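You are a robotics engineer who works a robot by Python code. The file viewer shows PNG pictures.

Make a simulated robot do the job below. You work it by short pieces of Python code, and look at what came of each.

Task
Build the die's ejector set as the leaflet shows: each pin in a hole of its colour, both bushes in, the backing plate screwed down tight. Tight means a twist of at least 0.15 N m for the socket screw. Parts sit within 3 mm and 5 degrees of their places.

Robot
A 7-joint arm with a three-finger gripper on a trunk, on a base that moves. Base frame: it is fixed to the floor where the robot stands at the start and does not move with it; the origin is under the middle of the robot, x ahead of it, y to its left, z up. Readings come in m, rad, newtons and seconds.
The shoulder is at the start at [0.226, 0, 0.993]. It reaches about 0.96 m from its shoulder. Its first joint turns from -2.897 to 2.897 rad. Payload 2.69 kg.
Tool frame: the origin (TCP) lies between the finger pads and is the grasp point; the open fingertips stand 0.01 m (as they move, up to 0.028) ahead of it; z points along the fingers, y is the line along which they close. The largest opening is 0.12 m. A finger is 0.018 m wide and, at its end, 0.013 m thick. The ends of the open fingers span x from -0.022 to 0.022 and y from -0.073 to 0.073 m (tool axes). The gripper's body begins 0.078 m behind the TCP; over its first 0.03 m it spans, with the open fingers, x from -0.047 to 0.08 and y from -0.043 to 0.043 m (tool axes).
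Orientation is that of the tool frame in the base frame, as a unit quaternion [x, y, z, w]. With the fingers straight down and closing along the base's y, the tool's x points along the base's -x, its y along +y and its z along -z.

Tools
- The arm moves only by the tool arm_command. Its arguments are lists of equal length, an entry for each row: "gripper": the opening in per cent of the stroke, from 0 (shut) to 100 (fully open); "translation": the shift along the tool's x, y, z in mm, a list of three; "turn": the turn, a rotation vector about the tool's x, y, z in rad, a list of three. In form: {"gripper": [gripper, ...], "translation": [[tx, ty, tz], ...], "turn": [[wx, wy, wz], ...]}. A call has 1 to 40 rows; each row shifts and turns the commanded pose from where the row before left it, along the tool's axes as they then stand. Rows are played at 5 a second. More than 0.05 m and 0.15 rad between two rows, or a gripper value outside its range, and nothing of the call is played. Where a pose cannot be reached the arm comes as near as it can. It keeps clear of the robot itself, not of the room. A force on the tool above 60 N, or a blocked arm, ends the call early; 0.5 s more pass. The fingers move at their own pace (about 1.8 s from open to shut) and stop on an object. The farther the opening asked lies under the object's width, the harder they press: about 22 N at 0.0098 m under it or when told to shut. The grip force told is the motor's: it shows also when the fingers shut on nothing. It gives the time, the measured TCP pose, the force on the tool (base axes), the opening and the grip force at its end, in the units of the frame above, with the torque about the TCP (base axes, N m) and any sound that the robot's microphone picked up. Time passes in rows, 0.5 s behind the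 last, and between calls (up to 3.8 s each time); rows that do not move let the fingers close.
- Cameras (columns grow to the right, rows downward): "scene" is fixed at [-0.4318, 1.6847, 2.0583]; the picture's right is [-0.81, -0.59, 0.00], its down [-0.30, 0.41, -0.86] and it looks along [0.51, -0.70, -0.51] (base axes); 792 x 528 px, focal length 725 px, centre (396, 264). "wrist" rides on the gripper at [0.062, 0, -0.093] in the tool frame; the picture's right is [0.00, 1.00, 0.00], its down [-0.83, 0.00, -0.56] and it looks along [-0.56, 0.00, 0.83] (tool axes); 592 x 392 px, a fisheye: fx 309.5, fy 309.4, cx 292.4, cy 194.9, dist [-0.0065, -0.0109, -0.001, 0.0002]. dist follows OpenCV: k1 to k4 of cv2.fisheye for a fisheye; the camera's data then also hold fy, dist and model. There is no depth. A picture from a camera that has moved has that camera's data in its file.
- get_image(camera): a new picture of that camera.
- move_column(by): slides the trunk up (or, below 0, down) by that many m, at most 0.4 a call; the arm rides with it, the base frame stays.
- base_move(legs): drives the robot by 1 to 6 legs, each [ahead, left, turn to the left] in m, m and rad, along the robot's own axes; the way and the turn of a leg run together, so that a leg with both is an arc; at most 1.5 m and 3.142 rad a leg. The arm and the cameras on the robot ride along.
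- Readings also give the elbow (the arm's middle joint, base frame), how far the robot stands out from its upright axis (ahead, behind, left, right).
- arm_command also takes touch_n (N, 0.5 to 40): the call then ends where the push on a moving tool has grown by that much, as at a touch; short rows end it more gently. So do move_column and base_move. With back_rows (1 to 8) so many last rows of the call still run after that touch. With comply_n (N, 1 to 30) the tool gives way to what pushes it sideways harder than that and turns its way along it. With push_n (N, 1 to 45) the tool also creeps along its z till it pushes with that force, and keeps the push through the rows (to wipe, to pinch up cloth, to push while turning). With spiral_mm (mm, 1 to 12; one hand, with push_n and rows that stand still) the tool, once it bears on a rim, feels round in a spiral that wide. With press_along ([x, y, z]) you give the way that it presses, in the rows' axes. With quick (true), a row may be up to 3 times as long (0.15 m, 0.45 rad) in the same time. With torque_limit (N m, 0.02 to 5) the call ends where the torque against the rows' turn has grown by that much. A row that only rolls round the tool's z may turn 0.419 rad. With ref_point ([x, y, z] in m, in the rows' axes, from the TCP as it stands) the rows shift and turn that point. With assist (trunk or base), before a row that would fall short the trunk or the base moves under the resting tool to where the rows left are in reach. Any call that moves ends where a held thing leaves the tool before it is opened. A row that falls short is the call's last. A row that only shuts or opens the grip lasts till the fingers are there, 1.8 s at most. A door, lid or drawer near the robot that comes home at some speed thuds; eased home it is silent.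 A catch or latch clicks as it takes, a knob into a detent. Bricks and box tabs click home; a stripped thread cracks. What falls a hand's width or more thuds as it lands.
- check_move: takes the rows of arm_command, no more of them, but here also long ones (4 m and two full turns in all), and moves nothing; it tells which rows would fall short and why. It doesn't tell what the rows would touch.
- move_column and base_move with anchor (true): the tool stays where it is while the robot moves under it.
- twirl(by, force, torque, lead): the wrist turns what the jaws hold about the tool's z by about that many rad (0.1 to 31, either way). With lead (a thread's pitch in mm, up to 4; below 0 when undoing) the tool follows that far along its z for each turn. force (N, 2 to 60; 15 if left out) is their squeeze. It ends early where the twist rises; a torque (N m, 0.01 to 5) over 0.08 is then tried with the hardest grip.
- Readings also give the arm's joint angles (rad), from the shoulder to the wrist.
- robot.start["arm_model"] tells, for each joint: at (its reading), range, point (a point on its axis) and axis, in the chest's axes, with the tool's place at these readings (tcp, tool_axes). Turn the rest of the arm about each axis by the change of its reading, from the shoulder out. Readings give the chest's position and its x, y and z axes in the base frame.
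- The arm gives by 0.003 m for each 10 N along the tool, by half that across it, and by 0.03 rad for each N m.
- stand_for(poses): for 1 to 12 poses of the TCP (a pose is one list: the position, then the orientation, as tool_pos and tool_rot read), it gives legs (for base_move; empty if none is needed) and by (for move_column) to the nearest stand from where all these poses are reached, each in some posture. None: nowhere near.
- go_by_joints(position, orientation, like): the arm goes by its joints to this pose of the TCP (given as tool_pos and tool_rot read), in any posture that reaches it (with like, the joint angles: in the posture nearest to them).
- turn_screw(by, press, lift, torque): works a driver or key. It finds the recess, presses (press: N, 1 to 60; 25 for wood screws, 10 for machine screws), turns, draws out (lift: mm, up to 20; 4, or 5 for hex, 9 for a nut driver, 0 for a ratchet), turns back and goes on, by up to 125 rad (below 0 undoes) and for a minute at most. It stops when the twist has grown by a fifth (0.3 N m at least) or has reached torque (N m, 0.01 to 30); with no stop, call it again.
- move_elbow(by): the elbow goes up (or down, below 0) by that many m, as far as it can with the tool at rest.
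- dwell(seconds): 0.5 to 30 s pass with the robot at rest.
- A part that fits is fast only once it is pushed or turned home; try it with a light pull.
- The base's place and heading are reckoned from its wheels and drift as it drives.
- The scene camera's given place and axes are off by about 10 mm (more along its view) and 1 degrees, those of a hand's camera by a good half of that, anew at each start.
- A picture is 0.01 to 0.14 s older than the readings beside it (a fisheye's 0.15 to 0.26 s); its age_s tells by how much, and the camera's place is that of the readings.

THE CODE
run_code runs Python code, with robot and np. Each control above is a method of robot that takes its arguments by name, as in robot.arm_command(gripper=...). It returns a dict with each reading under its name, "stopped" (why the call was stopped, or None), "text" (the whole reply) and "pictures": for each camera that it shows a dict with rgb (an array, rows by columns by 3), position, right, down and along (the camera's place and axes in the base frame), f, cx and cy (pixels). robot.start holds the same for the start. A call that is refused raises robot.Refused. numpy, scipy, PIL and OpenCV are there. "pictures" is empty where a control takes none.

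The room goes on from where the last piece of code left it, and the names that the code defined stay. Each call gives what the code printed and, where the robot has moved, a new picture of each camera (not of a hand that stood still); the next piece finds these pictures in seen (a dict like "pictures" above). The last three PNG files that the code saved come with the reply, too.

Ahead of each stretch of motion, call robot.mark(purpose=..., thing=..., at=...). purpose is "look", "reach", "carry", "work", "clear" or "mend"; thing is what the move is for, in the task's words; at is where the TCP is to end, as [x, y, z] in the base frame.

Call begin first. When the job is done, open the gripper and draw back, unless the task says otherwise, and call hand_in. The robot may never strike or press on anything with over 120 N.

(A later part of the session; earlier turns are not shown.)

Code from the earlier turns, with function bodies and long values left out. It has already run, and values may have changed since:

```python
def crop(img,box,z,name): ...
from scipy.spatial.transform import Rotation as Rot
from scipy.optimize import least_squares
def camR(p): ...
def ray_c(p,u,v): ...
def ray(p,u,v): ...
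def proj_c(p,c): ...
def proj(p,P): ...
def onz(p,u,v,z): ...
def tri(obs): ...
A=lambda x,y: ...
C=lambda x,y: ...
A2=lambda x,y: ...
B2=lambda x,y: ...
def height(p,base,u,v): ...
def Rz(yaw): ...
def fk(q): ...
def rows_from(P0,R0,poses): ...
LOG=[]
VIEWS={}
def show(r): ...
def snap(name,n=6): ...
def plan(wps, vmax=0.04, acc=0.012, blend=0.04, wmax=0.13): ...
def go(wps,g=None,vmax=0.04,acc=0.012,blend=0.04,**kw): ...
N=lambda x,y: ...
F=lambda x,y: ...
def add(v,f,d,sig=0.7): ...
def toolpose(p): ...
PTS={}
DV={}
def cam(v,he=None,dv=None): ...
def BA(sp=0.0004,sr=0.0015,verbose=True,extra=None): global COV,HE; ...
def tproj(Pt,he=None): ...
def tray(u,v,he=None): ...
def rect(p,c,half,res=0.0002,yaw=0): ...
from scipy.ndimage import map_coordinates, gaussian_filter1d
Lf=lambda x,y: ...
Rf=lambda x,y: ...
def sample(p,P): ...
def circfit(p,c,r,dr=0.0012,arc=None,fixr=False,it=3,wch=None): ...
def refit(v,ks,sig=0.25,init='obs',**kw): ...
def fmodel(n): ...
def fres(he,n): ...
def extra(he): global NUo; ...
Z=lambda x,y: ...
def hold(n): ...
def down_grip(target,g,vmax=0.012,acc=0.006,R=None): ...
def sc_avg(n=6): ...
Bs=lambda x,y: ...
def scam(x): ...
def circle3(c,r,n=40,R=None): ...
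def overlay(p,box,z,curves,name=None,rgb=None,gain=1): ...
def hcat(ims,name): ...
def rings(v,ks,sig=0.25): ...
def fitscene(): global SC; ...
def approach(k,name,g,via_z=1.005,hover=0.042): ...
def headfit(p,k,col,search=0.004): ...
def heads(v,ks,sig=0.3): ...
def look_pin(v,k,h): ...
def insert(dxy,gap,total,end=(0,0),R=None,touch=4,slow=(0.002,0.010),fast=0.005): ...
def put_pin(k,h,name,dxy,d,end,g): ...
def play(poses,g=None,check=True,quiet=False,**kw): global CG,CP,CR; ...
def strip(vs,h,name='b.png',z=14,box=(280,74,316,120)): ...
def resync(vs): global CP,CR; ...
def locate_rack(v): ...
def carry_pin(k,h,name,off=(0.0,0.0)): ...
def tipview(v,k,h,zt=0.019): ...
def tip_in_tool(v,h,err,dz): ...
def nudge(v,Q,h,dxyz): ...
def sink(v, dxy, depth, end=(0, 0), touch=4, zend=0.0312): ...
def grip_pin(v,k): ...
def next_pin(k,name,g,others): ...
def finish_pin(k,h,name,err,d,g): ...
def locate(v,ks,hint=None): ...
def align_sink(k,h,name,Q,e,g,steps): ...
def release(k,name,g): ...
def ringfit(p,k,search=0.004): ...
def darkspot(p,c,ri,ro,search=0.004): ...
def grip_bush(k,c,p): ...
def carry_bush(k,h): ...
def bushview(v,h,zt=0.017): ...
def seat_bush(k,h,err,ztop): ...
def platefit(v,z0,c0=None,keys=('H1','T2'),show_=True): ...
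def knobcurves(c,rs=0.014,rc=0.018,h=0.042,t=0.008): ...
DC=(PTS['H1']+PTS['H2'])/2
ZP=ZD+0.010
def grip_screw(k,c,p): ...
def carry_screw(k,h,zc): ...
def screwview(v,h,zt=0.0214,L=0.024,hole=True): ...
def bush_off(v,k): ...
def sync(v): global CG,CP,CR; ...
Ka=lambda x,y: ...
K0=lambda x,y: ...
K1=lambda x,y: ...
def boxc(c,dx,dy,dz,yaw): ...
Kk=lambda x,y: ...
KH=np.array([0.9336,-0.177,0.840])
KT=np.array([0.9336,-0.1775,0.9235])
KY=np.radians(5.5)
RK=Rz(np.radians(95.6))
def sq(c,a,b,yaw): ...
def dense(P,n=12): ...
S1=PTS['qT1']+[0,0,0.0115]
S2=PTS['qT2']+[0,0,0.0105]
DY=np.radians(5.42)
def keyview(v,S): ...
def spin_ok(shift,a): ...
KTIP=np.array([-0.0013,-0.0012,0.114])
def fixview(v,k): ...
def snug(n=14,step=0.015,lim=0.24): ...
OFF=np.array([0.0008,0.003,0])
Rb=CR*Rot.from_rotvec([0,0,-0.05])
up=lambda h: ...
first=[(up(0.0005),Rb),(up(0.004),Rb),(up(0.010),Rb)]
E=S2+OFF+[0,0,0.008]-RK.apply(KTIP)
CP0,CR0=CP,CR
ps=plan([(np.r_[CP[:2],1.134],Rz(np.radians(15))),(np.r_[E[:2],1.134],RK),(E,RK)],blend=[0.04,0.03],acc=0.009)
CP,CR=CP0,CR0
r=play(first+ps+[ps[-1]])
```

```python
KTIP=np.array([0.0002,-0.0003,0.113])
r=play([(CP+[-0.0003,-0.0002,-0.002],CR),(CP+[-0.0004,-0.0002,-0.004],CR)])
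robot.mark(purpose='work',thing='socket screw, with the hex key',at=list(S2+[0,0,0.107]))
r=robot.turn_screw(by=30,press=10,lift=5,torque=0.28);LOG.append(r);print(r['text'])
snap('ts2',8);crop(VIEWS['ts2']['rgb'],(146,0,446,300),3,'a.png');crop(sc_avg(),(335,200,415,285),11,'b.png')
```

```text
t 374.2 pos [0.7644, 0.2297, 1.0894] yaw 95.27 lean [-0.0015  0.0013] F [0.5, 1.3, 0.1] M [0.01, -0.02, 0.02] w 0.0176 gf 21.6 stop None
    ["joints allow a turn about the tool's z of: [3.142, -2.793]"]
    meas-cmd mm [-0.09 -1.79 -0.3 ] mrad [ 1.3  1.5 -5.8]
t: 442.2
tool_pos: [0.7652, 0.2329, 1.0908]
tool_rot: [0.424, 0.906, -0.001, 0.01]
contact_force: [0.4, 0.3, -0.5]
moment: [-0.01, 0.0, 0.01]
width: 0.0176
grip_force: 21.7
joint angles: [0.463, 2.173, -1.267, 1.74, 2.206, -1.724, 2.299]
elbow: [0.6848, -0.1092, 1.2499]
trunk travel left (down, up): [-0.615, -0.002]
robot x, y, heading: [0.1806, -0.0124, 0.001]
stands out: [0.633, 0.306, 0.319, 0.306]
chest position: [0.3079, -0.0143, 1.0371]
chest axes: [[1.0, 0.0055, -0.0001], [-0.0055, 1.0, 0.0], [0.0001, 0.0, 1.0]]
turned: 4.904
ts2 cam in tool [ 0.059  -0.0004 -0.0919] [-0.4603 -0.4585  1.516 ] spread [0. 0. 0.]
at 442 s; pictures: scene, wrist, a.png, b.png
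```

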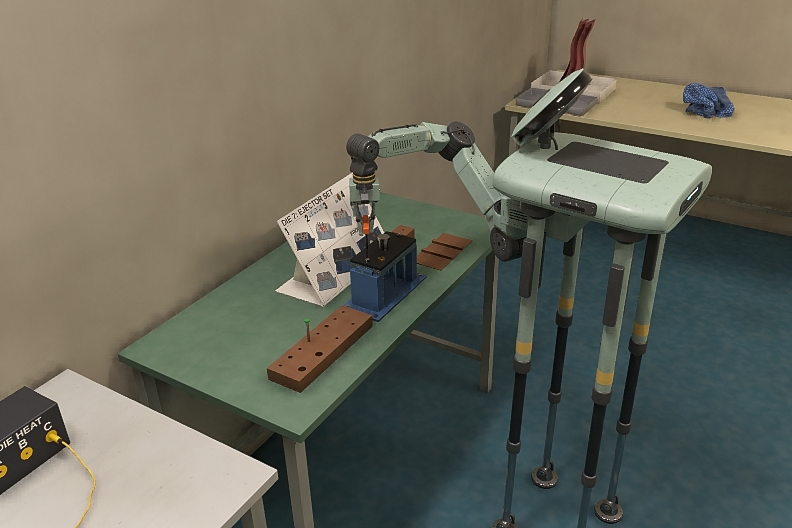

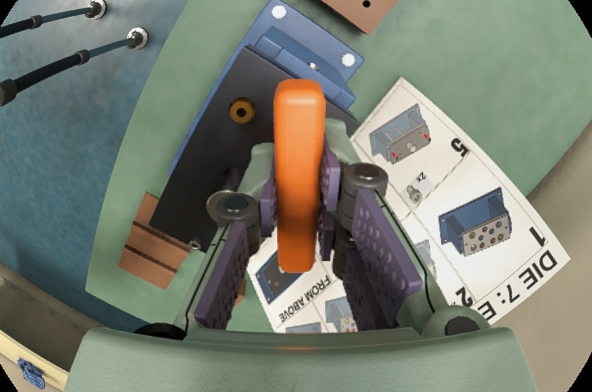

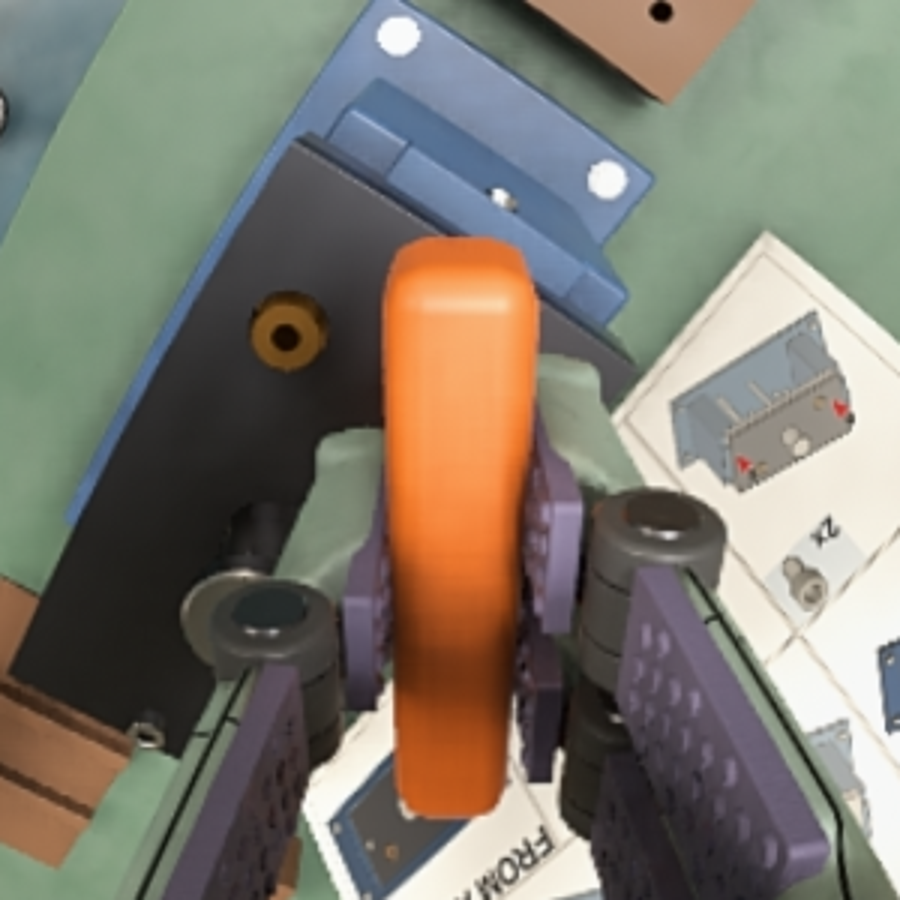

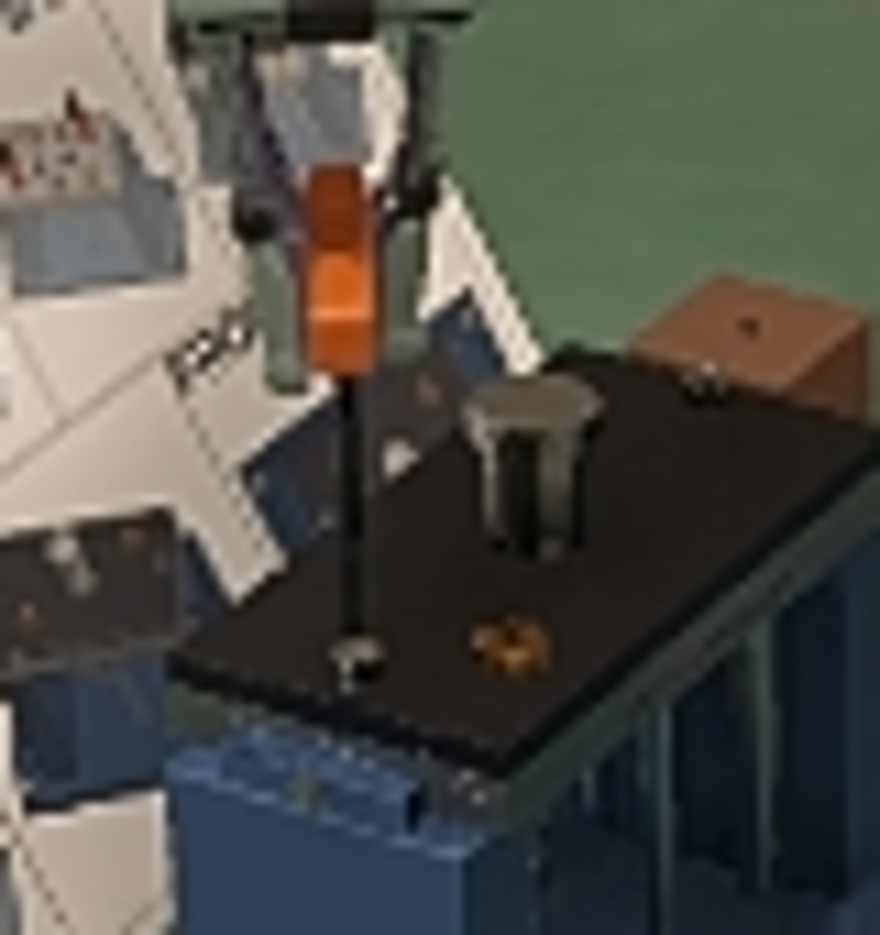

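```python
PC=np.r_[DC[:2],ZP];Rd=Rot.from_euler('z',DY)
def edgefit(v,bushes,segs,init):
    # pose from the plate's outline and the bushes
    DV[v]=np.r_[-init,0,0,0]
    for it in range(3):
        p=cam(v);pts=[];eds=[]
        for k in bushes:
            B=PTS[k]+[0,0,0.0152];c,r_,e=darkspot(p,B,0.0037,0.008,search=0.005);pts.append((B,proj(p,c)))
        if it>0:
            for ax,sg,a,b in segs:
                half=(0.05475,0.10425)[ax]
                for t in np.linspace(a,b,8):
                    q_=np.zeros(3);q_[ax]=sg*half;q_[1-ax]=t;n=np.zeros(3);n[ax]=sg;tt=np.zeros(3);tt[1-ax]=1
                    P0=PC+Rd.apply(q_);n=Rd.apply(n);ss=np.linspace(-0.0016,0.0016,49)
                    uv=proj(p,P0)
                    if uv[1]<3 or 268<uv[0]<331 and uv[1]>72: continue
                    I=sample(p,P0+ss[None,:,None]*n+np.linspace(-.002,.002,5)[:,None,None]*Rd.apply(tt)).mean(0)
                    g=np.linalg.norm(gaussian_filter1d(I,2,axis=0,order=1,mode='nearest'),axis=1);eds.append((P0,n,proj(p,P0+n*ss[g.argmax()])))
        def f(d):
            q=cam(v,None,d)
            return np.r_[np.concatenate([(proj(q,B)-u)/0.25 for B,u in pts]),[np.dot(onz(q,*u,ZP)-P0,n)/0.0005 for P0,n,u in eds],(d[:3]+init)/[0.002,0.002,0.001],d[3:]/0.003]
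        o=least_squares(f,DV[v],x_scale=0.001,loss='soft_l1');DV[v]=o.x
    print(v,np.round(o.x*1000,2),'cost',o.cost,len(eds));return cam(v)
out=lambda p:[(dense(sq(PC,.1095,.2085,DY)),'lime')]+[(circle3(PTS[k]+[0,0,0.0152],.009),'cyan') for k in ('H1','H2')]
ims=[]
for v in ('ts1','ts1b'):
    p=edgefit(v,['H2'],[(0,-1,-.1,.1),(0,1,-.02,.1),(1,1,-.05,.05),(1,-1,-.052,-.02)],OFF);print('tip in tool',p['R'].inv().apply(PTS['qT1']+[0,0,0.004]-p['T']))
ims.append(overlay(p,(250,10,550,200),3,out(p)))
p=edgefit('hk2',['H2'],[(0,-1,.02,.1),(0,1,.02,.1),(1,1,-.052,-.03),(1,1,.025,.052)],OFF);print(p['T']+p['R'].apply(KTIP)-S2)
p=edgefit('ts2',['H2'],[(0,-1,-.1,.1),(1,1,-.052,-.025),(1,-1,-.05,-.015)],OFF);print(p['T']+p['R'].apply(KTIP)-S2)
ims.append(overlay(p,(140,20,370,270),3,out(p)));hcat(ims,'b.png')
keyview('ts2',S2)
```

```text
ts1 [-0.79  0.99  0.31 -0.12  0.93  1.95] cost 62.139113398350716 31
tip in tool [ 0.0019 -0.0028  0.1142]
ts1b [-1.49 -1.76 -0.53 -1.62 -0.1  -5.57] cost 9.323464332140896 31
tip in tool [0.0009 0.0001 0.1135]
hk2 [ 0.47 -2.11  1.35  0.18 -1.46  0.39] cost 11.39117146954419 32
[ 0.0011 -0.0003  0.0116]
ts2 [-0.55 -2.35 -3.57  0.42 -0.37 -1.53] cost 8.182076834628564 24
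[ 0.0018 -0.0016  0.0022]
tip-screw [ 0.0018 -0.0016  0.0022] axis [ 0.0172 -0.0086 -0.9998]
at 442 s; pictures: b.png, a.png
```

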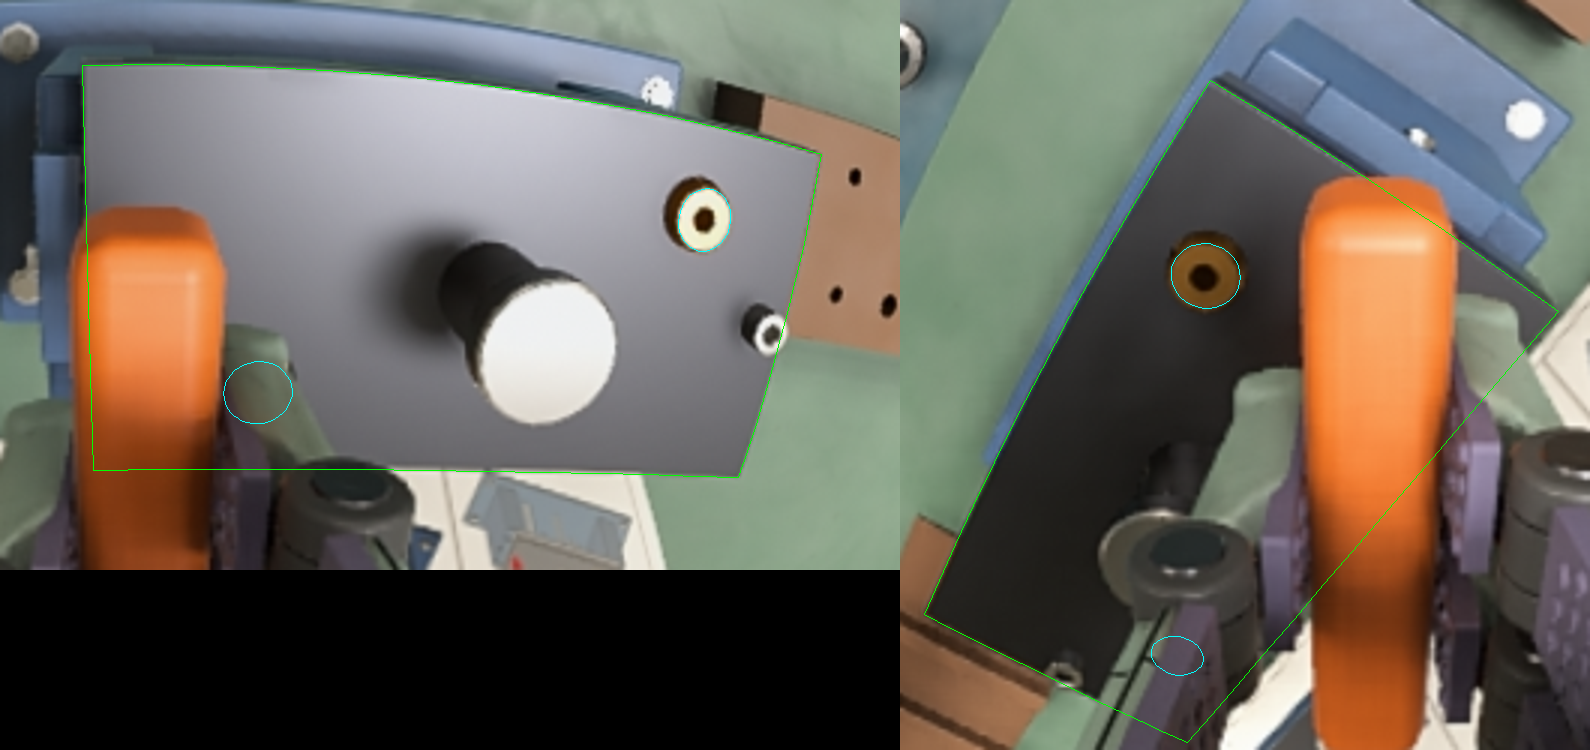

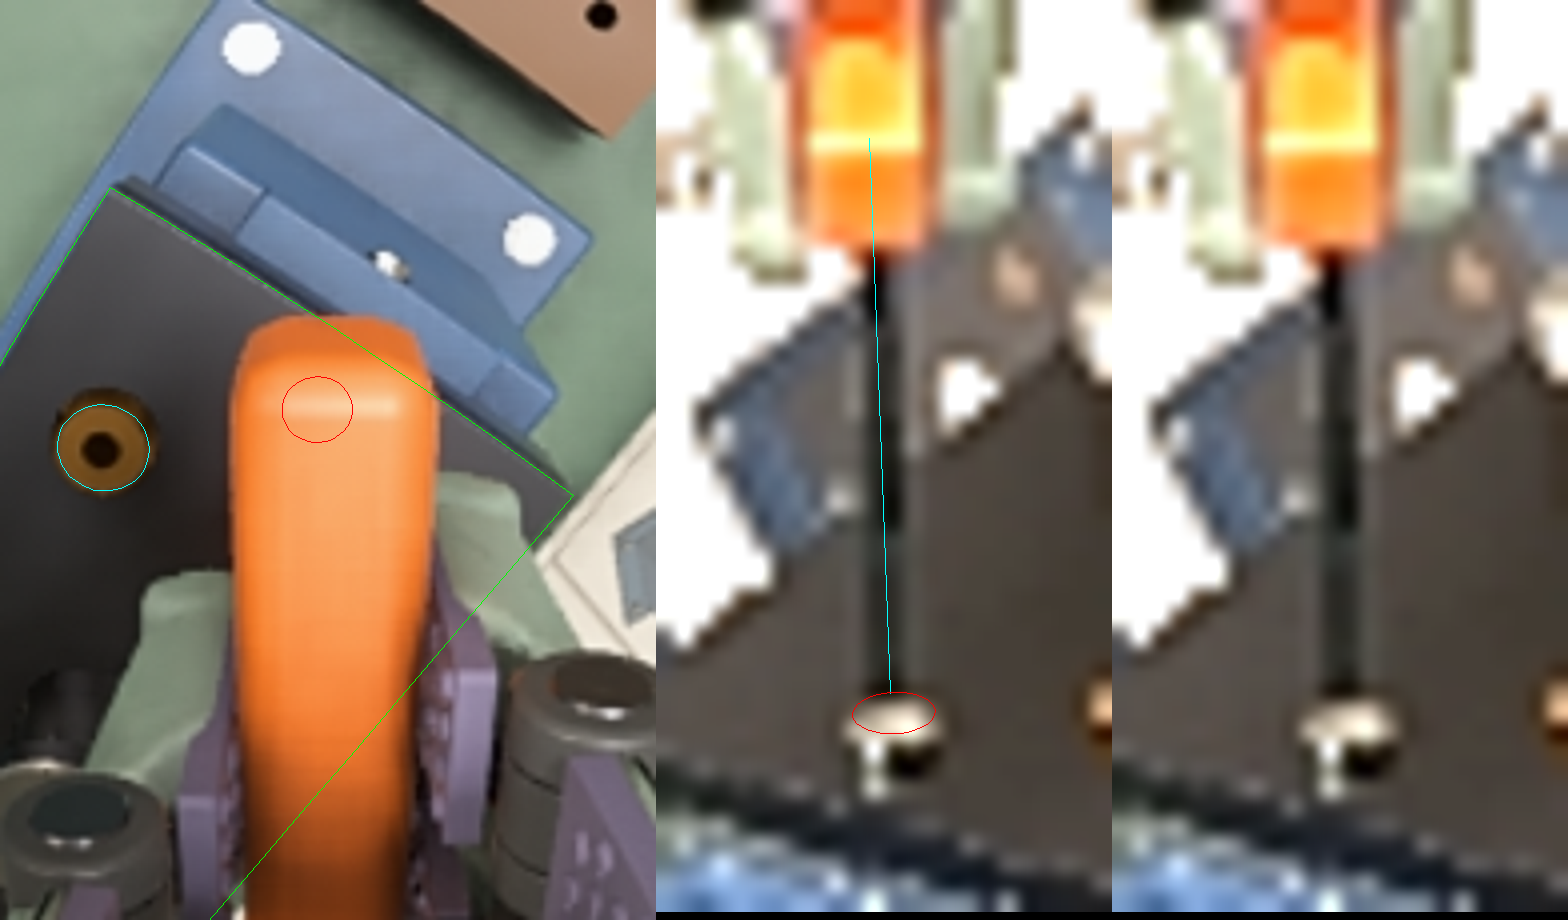

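```python
print(KTIP,KH,KT,KY,OFF,S1,S2,RK.as_quat())
print(LOG[-1]['text'])
```

```text
[ 0.0002 -0.0003  0.113 ] [ 0.9336 -0.177   0.84  ] [ 0.9336 -0.1775  0.9235] 0.09599310885968812 [0.0008 0.003  0.    ] [0.7824 0.0477 0.9727] [0.7652 0.2301 0.9717] [-0.7408  0.6717  0.      0.    ]
t: 442.2
tool_pos: [0.7652, 0.2329, 1.0908]
tool_rot: [0.424, 0.906, -0.001, 0.01]
contact_force: [0.4, 0.3, -0.5]
moment: [-0.01, 0.0, 0.01]
width: 0.0176
grip_force: 21.7
joint angles: [0.463, 2.173, -1.267, 1.74, 2.206, -1.724, 2.299]
elbow: [0.6848, -0.1092, 1.2499]
trunk travel left (down, up): [-0.615, -0.002]
robot x, y, heading: [0.1806, -0.0124, 0.001]
stands out: [0.633, 0.306, 0.319, 0.306]
chest position: [0.3079, -0.0143, 1.0371]
chest axes: [[1.0, 0.0055, -0.0001], [-0.0055, 1.0, 0.0], [0.0001, 0.0, 1.0]]
turned: 4.904
at 442 s; pictures: none, as the robot has not moved
```

```python
keyview('ts2',S2)
print(DV.get('ts2'))
for r in LOG[-8:]:
    show(r)
print(list(VIEWS.keys())[-12:])
```

```text
tip-screw [ 0.0018 -0.0016  0.0022] axis [ 0.0172 -0.0086 -0.9998]
[-0.0006 -0.0024 -0.0036  0.0004 -0.0004 -0.0015]
t 300.3 pos [0.7813, 0.0469, 1.1006] yaw 95.84 lean [-0.0028 -0.0001] F [-1.1, 0.7, -1.7] M [-0.02, -0.03, -0.03] w 0.0176 gf 21.9 stop None
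    ["joints allow a turn about the tool's z of: [0.0, -2.094]"]
t 304.5 pos [0.7838, 0.0495, 1.0999] yaw 96.00 lean [-0.0055 -0.0031] F [-0.4, 0.8, -1.2] M [-0.01, -0.01, -0.04] w 0.0176 gf 21.9 stop None
t 305.3 pos [0.7825, 0.0495, 1.0932] yaw 95.43 lean [0.0027 0.003 ] F [-0.7, 0.3, -0.2] M [0.0, 0.0, 0.0] w 0.0176 gf 22.0 stop None
    ["joints allow a turn about the tool's z of: [3.491, -2.443]"]
t 365.8 pos [0.7827, 0.0491, 1.0791] yaw 14.36 lean [0.0169 0.0102] F [0.9, 0.2, -1.2] M [0.02, 0.02, 0.02] w 0.0176 gf 21.7 stop the twist has grown
    ['turned: 11.659', 'stopped: the twist has grown']
t 368.9 pos [0.7827, 0.0495, 1.0793] yaw 4.93 lean [0.0177 0.0068] F [0.4, 0.2, 0.8] M [-0.02, 0.0, 0.11] w 0.0176 gf 21.8 stop stopped in row 14: the torque grew by the amount asked; the commanded pose is now the measured one
    ["joints allow a turn about the tool's z of: [1.92, -4.189]", 'stopped in row 14: the torque grew by the amount asked; the commanded pose is now the measured one']
t 373.5 pos [0.765, 0.2316, 1.0955] yaw 95.27 lean [-0.0015  0.0013] F [-0.5, -0.4, -0.9] M [-0.01, -0.03, 0.0] w 0.0176 gf 21.2 stop None
    ["joints allow a turn about the tool's z of: [3.142, -2.793]"]
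t 374.2 pos [0.7644, 0.2297, 1.0894] yaw 95.27 lean [-0.0015  0.0013] F [0.5, 1.3, 0.1] M [0.01, -0.02, 0.02] w 0.0176 gf 21.6 stop None
    ["joints allow a turn about the tool's z of: [3.142, -2.793]"]
t 442.2 pos [0.7652, 0.2329, 1.0908] yaw -50.16 lean [ 0.0173 -0.0103] F [0.4, 0.3, -0.5] M [-0.01, 0.0, 0.01] w 0.0176 gf 21.7 stop None
    ['turned: 4.904']
['ss1', 'tw1', 'ak', 'bk', 'gk', 'hk1', 'hk1b', 'nk1', 'ts1', 'ts1b', 'hk2', 'ts2']
at 442 s; pictures: a.png
```

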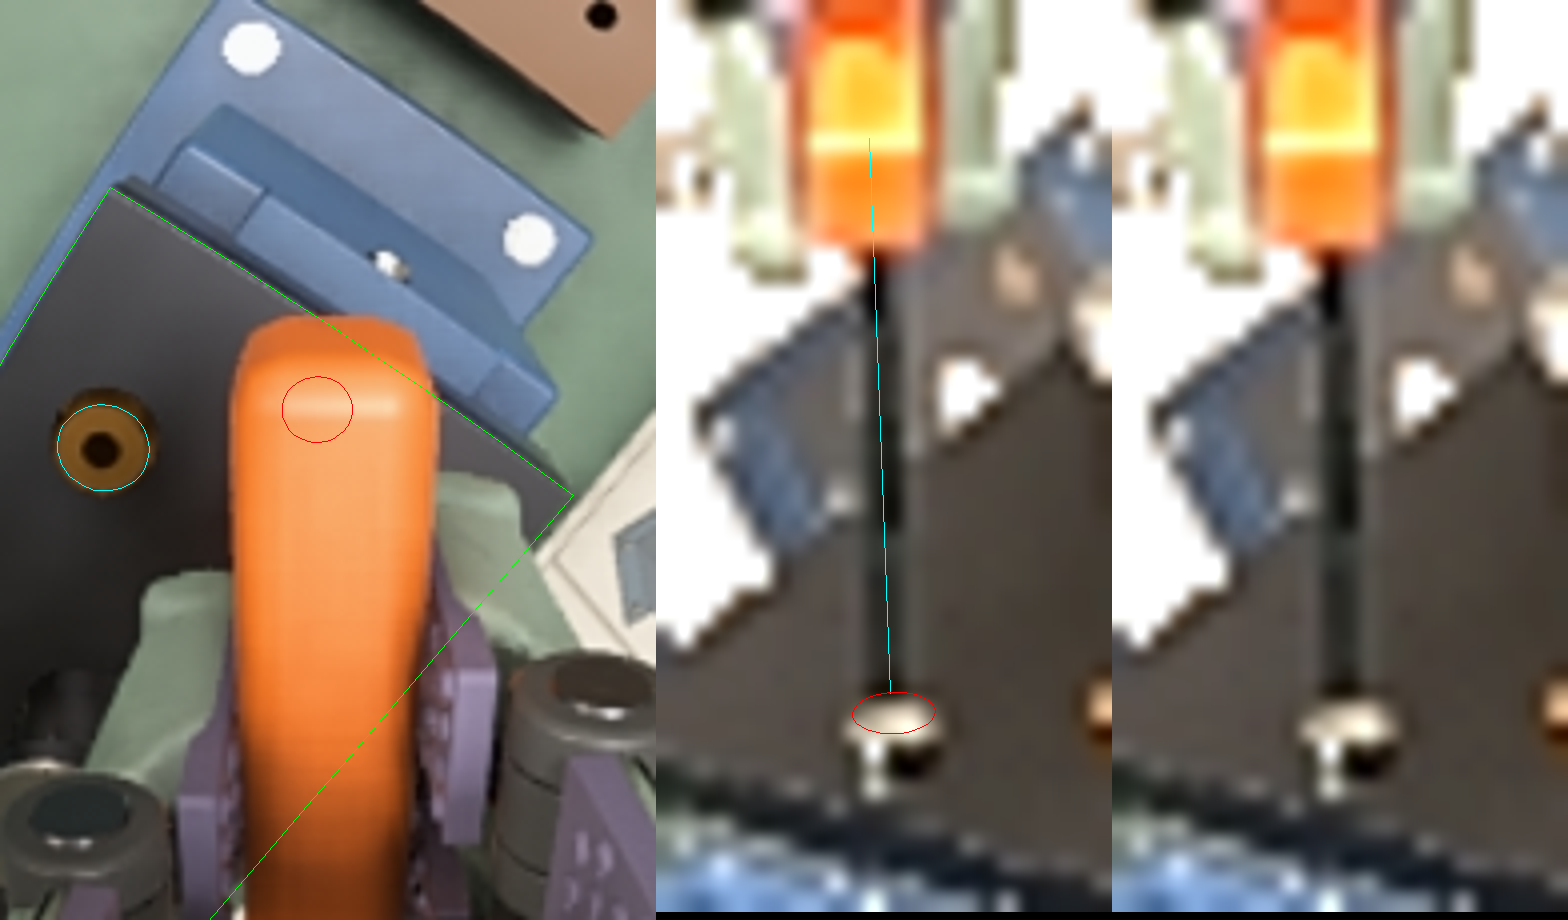

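```python
sync('ts2');CG=0
KTIP=np.array([0.0005,-0.0001,0.113])
tipz=(CP+CR.apply(KTIP))[2]+0.002
y0=np.radians(-50.2);y1=np.radians(70)
R1=Rz(y1);P1=np.r_[S2[:2],tipz]-R1.apply(KTIP)
print(CP,P1)
poses=plan([(P1,Rz(y0))],vmax=0.003,acc=0.002)
st=np.array([0.12,0.25,0.35,0.38,0.38,0.35,0.25,0.12]);st=st/st.sum()*(y1-y0)
poses+=[(P1,Rz(y0+a)) for a in np.cumsum(st)]+[(P1,R1)]
robot.mark(purpose="work",thing="second socket screw",at=[0.765,0.232,1.093])
r=play(poses,0)
snap('ts2b')
```

```text
[0.7654 0.2295 1.0869] [0.7652 0.2306 1.0889]
t 445.3 pos [0.7646, 0.2343, 1.0901] yaw 69.89 lean [-0.0038 -0.0051] F [-0.6, -1.2, 0.4] M [-0.01, 0.01, 0.0] w 0.0176 gf 22.3 stop None
    ["joints allow a turn about the tool's z of: [2.793, -3.316]"]
    meas-cmd mm [-0.64  3.69  1.2 ] mrad [-5.1  3.8 -1.9]
ts2b cam in tool [ 0.062  -0.0038 -0.0934] [-0.462  -0.4613  1.5147] spread [0. 0. 0.]
at 445 s; pictures: scene, wrist
```

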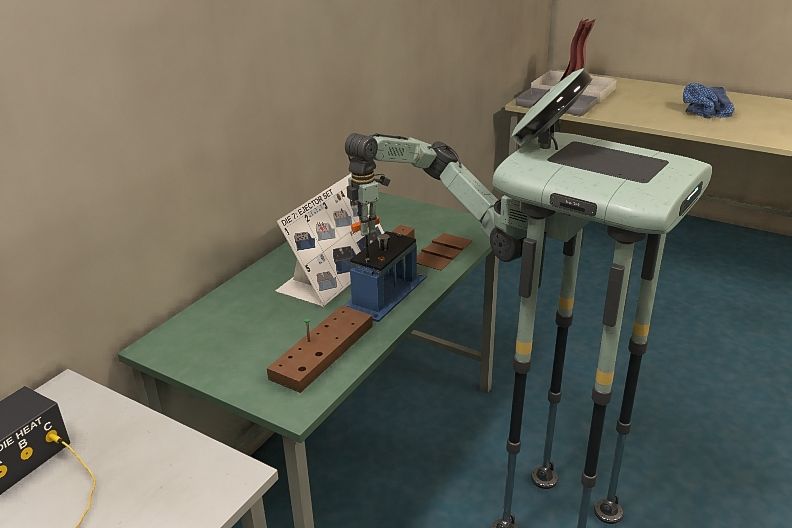

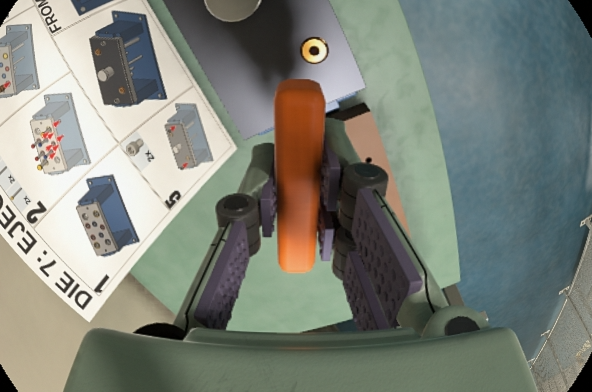

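```python
fixview('ts2b','H2');keyview('ts2b',S2)
keyv=cam('hk2');print(keyv['T']+keyv['R'].apply(KTIP)-S2, DV['hk2'])
```

```text
bush off [0.0004 0.0024 0.    ] 0.003650936544619303 0.008925853732132855
tip-screw [ 0.0002 -0.      0.0059] axis [-0.0038 -0.0049 -1.    ]
[ 0.0009 -0.0007  0.0116] [ 0.0005 -0.0021  0.0013  0.0002 -0.0015  0.0004]
at 445 s; pictures: a.png
```

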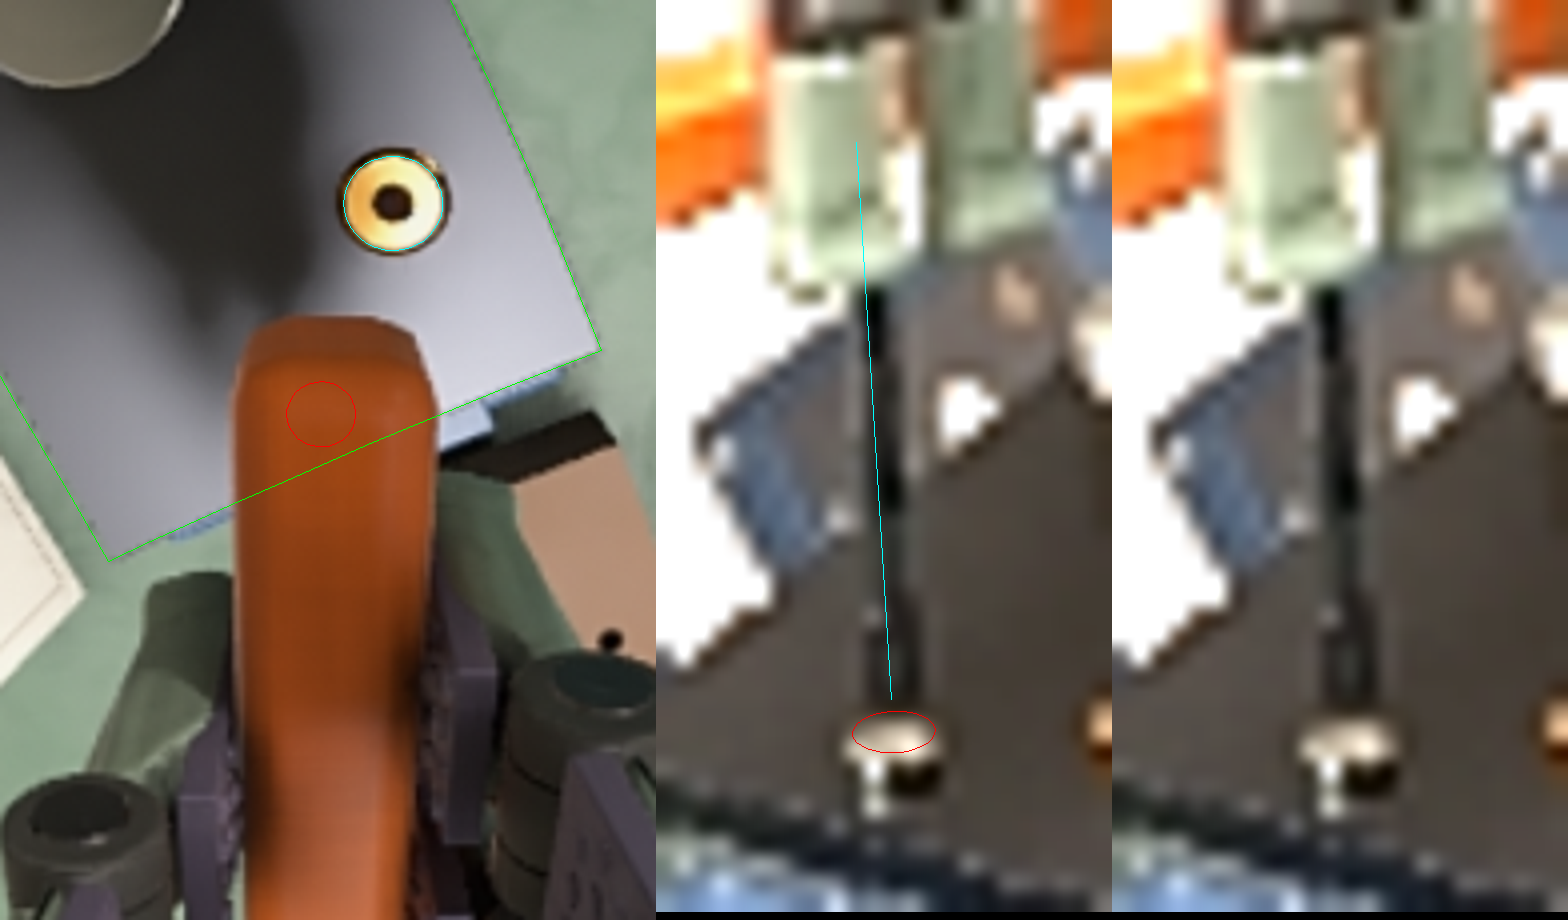

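```python
robot.mark(purpose="work",thing="second socket screw",at=[0.765,0.233,1.079])
r=robot.turn_screw(by=30,press=10,lift=5,torque=0.28);LOG.append(r);show(r)
snap('ts2c')
```

```text
t 467.4 pos [0.7656, 0.2331, 1.0794] yaw 71.04 lean [0.0084 0.0158] F [0.2, 0.2, -0.1] M [-0.02, -0.03, -0.01] w 0.0176 gf 22.2 stop the bit has found no recess
    ['turned: 1.92', 'stopped: the bit has found no recess']
ts2c cam in tool [ 0.0629  0.     -0.092 ] [-0.4631 -0.4585  1.5166] spread [0. 0. 0.]
at 467 s; pictures: scene, wrist
```

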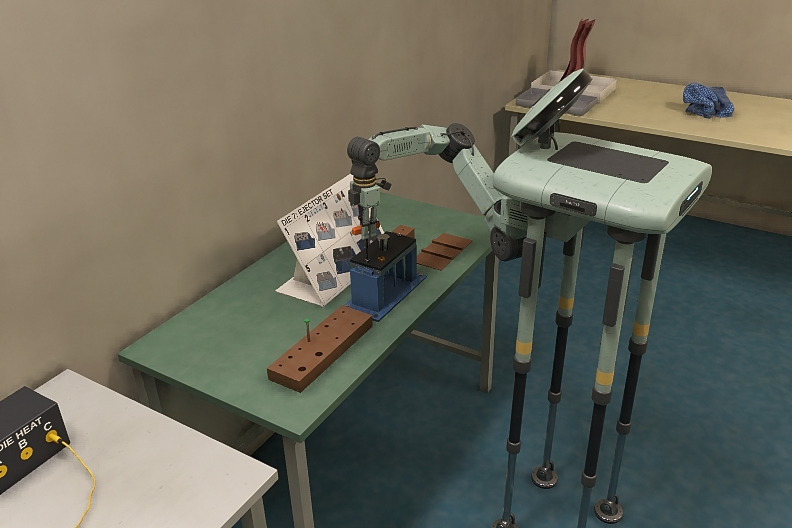

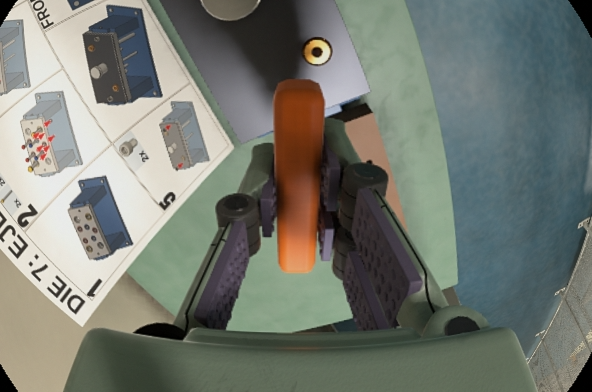

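```python
fixview('ts2c','H2');keyview('ts2c',S2)
print(r['text'])
for v in ('ts2b','ts2c'):
    q=edgefit(v,['H2'],[(0,1,0.045,0.10),(0,-1,0.04,0.10),(1,1,0.025,0.05),(1,1,-0.05,-0.028)],OFF);print(q['T'],q['T']+q['R'].apply(KTIP)-S2, VIEWS[v]['tp'],VIEWS[v]['_t'])
for v in ('ts1','ts1b'):
    q=cam(v);print(v,q['T'],q['T']+q['R'].apply(KTIP)-S1,VIEWS[v]['tp'],VIEWS[v]['_t'])
```

```text
bush off [-0.0001  0.003   0.    ] 0.003775371434114039 0.008938318544953732
tip-screw [ 0.0009  0.0008 -0.0056] axis [ 0.0068  0.0159 -0.9999]
t: 467.4
tool_pos: [0.7656, 0.2331, 1.0794]
tool_rot: [-0.581, 0.814, 0.004, 0.008]
contact_force: [0.2, 0.2, -0.1]
moment: [-0.02, -0.03, -0.01]
width: 0.0176
grip_force: 22.2
joint angles: [0.475, 2.145, -1.267, 1.768, 2.194, -1.695, 0.195]
elbow: [0.6873, -0.1154, 1.2456]
trunk travel left (down, up): [-0.616, -0.003]
robot x, y, heading: [0.1806, -0.0124, 0.001]
stands out: [0.632, 0.306, 0.306, 0.306]
chest position: [0.3077, -0.0143, 1.0375]
chest axes: [[1.0, 0.0055, 0.0003], [-0.0055, 1.0, 0.0], [-0.0003, 0.0, 1.0]]
turned: 1.92
stopped: the bit has found no recess
ts2b [-0.39 -2.71  1.61 -0.03  0.06 -2.53] cost 9.133610752864266 30
[0.7659 0.2309 1.0922] [ 0.0003 -0.0003  0.0075] [0.7646 0.2343 1.0901] [0.7663 0.2336 1.0906]
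ts2c [ 0.06 -3.39 -0.09 -0.54  0.1  -6.04] cost 8.625715788994759 30
[0.7653 0.2292 1.079 ] [ 0.0009  0.0003 -0.0057] [0.7656 0.2331 1.0794] [0.7653 0.2326 1.0791]
ts1 [0.7818 0.0496 1.0795] [ 0.0007  0.003  -0.0062] [0.7827 0.0491 1.0791] [0.7826 0.0486 1.0792]
ts1b [0.7814 0.047  1.0787] [ 0.0004 -0.0001 -0.007 ] [0.7827 0.0495 1.0793] [0.7829 0.0488 1.0792]
at 467 s; pictures: a.png
```

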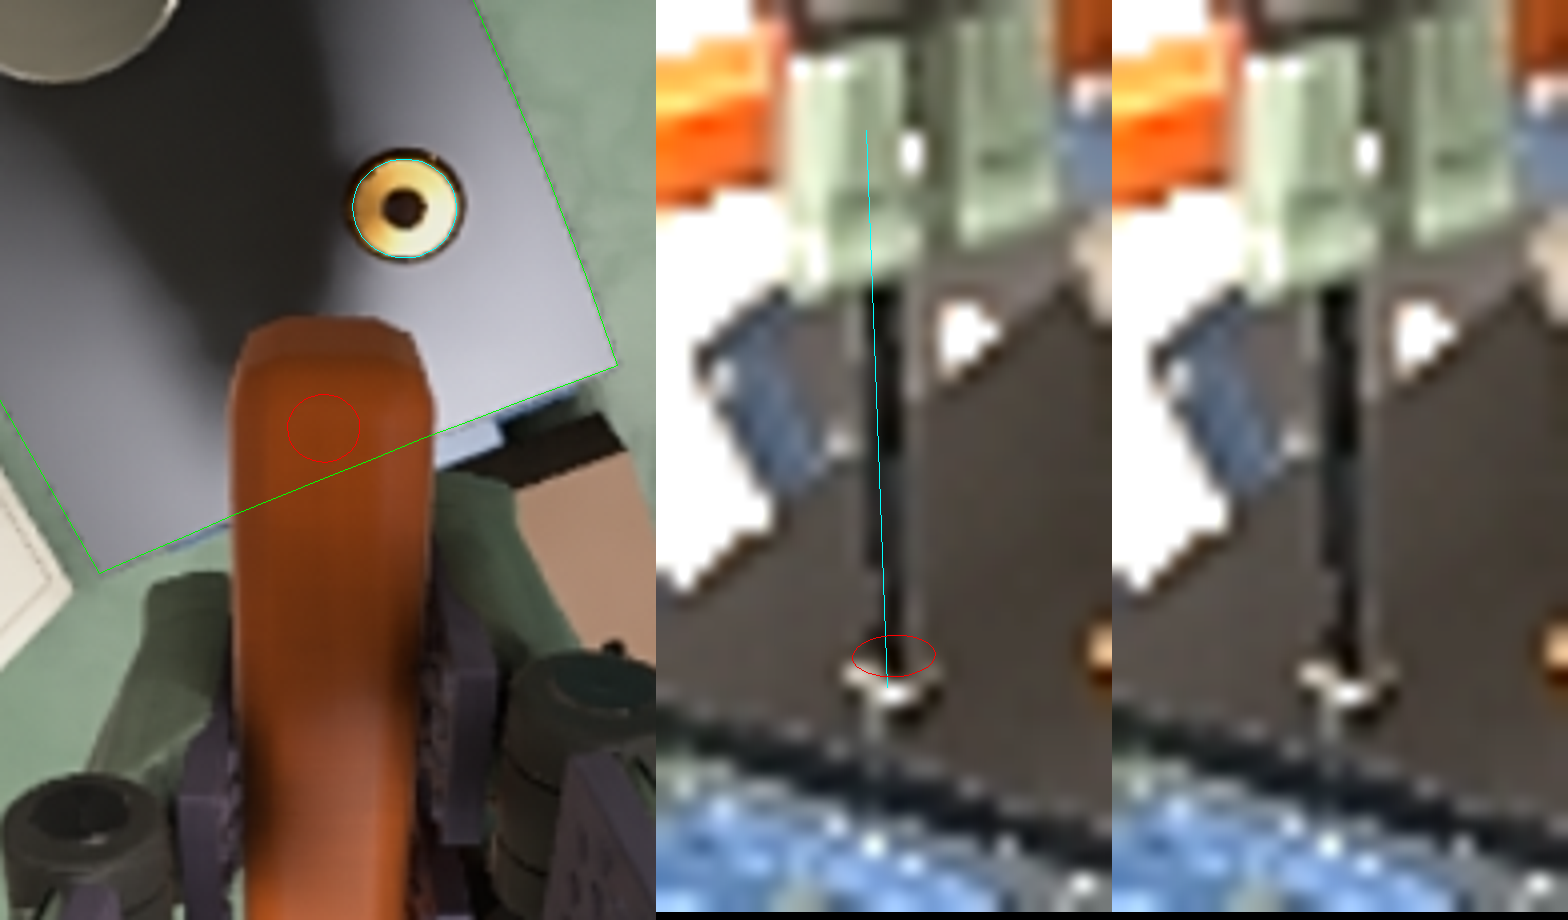

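```python
robot.mark(purpose="work",thing="second socket screw",at=[0.765,0.233,1.079])
n=40
r=robot.arm_command(gripper=[0]*n,translation=[[0,0,0.0]]*n,turn=[[0,0,0.033]]*n,torque_limit=0.24,push_n=6);LOG.append(r);show(r)
if not r['stopped']:
    r=robot.arm_command(gripper=[0]*n,translation=[[0,0,0.0]]*n,turn=[[0,0,0.031]]*n,torque_limit=0.24,push_n=6);LOG.append(r);show(r)
snap('ts2d');DV['ts2d']=np.r_[-OFF,0,0,0];keyview('ts2d',S2)
```

```text
t 468.9 pos [0.7658, 0.2332, 1.0792] yaw 64.42 lean [0.0093 0.0153] F [-0.5, -1.4, -0.6] M [-0.01, -0.03, 0.01] w 0.0176 gf 22.0 stop stopped in row 6: the torque grew by the amount asked; the commanded pose is now the measured one
    ["joints allow a turn about the tool's z of: [2.618, -3.491]", 'stopped in row 6: the torque grew by the amount asked; the commanded pose is now the measured one']
ts2d cam in tool [ 0.0628 -0.0006 -0.0927] [-0.4613 -0.4594  1.517 ] spread [0. 0. 0.]
tip-screw [ 0.0007  0.0007 -0.0054] axis [ 0.0083  0.0149 -0.9999]
at 469 s; pictures: scene, wrist, a.png
```

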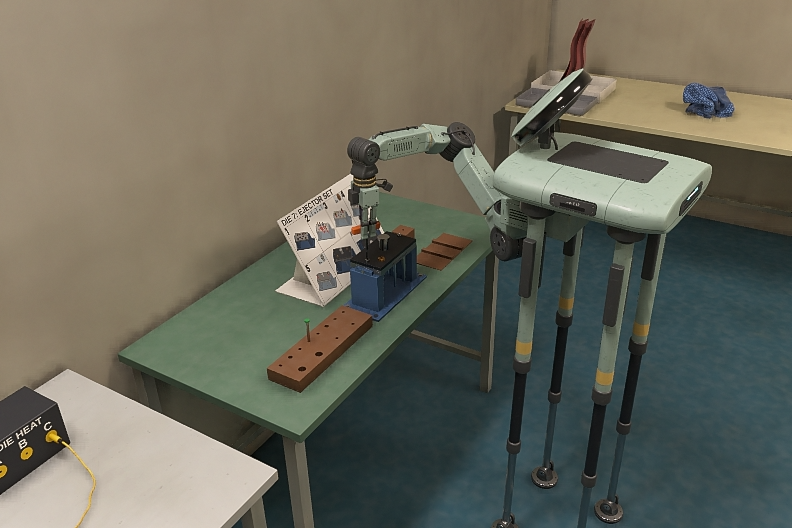

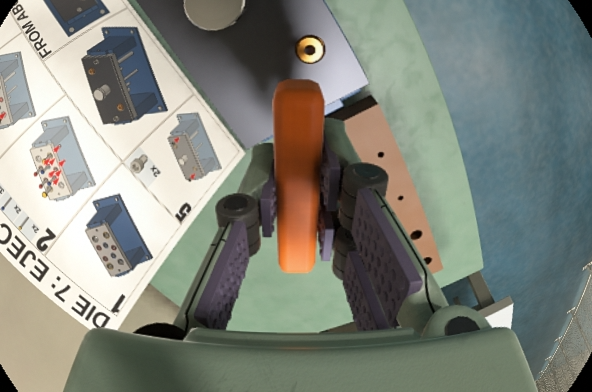

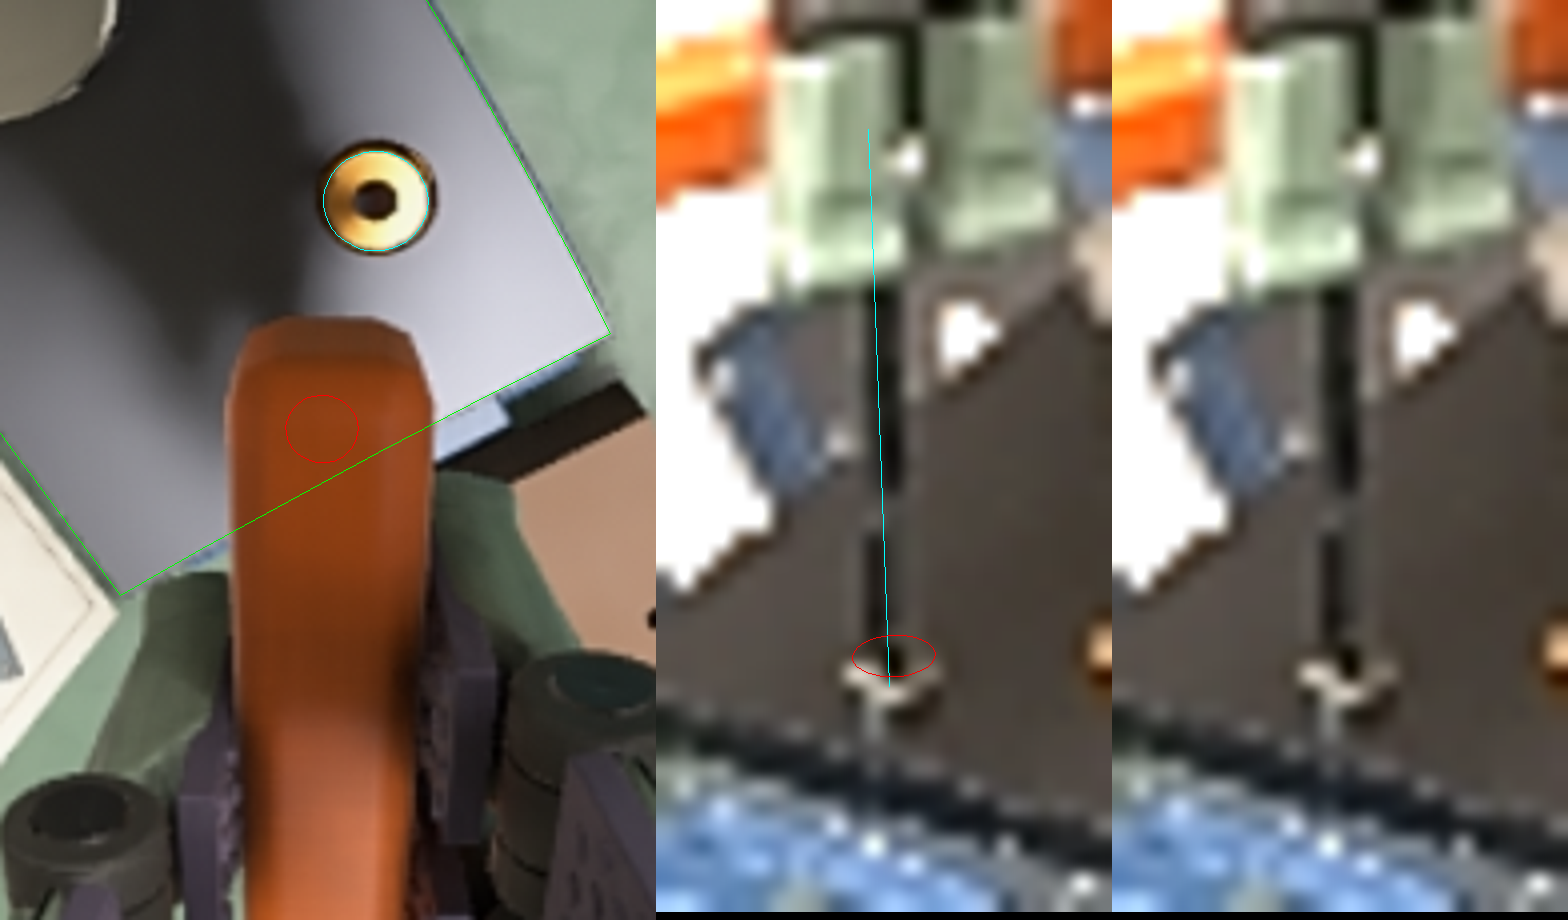

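```python
robot.mark(purpose="work",thing="second socket screw",at=[0.766,0.233,1.079])
r=snug(14,0.015,0.26)
snap('ts2e')
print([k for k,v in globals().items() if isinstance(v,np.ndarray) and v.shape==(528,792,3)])
```

```text
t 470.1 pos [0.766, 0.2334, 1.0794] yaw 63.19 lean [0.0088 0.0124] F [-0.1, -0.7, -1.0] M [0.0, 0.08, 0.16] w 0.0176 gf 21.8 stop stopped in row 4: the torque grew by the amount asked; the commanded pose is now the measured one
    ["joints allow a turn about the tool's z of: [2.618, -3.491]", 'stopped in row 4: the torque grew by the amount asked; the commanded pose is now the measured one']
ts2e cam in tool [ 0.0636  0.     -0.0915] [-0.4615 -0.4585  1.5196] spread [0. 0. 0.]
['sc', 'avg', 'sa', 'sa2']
at 470 s; pictures: scene, wrist
```

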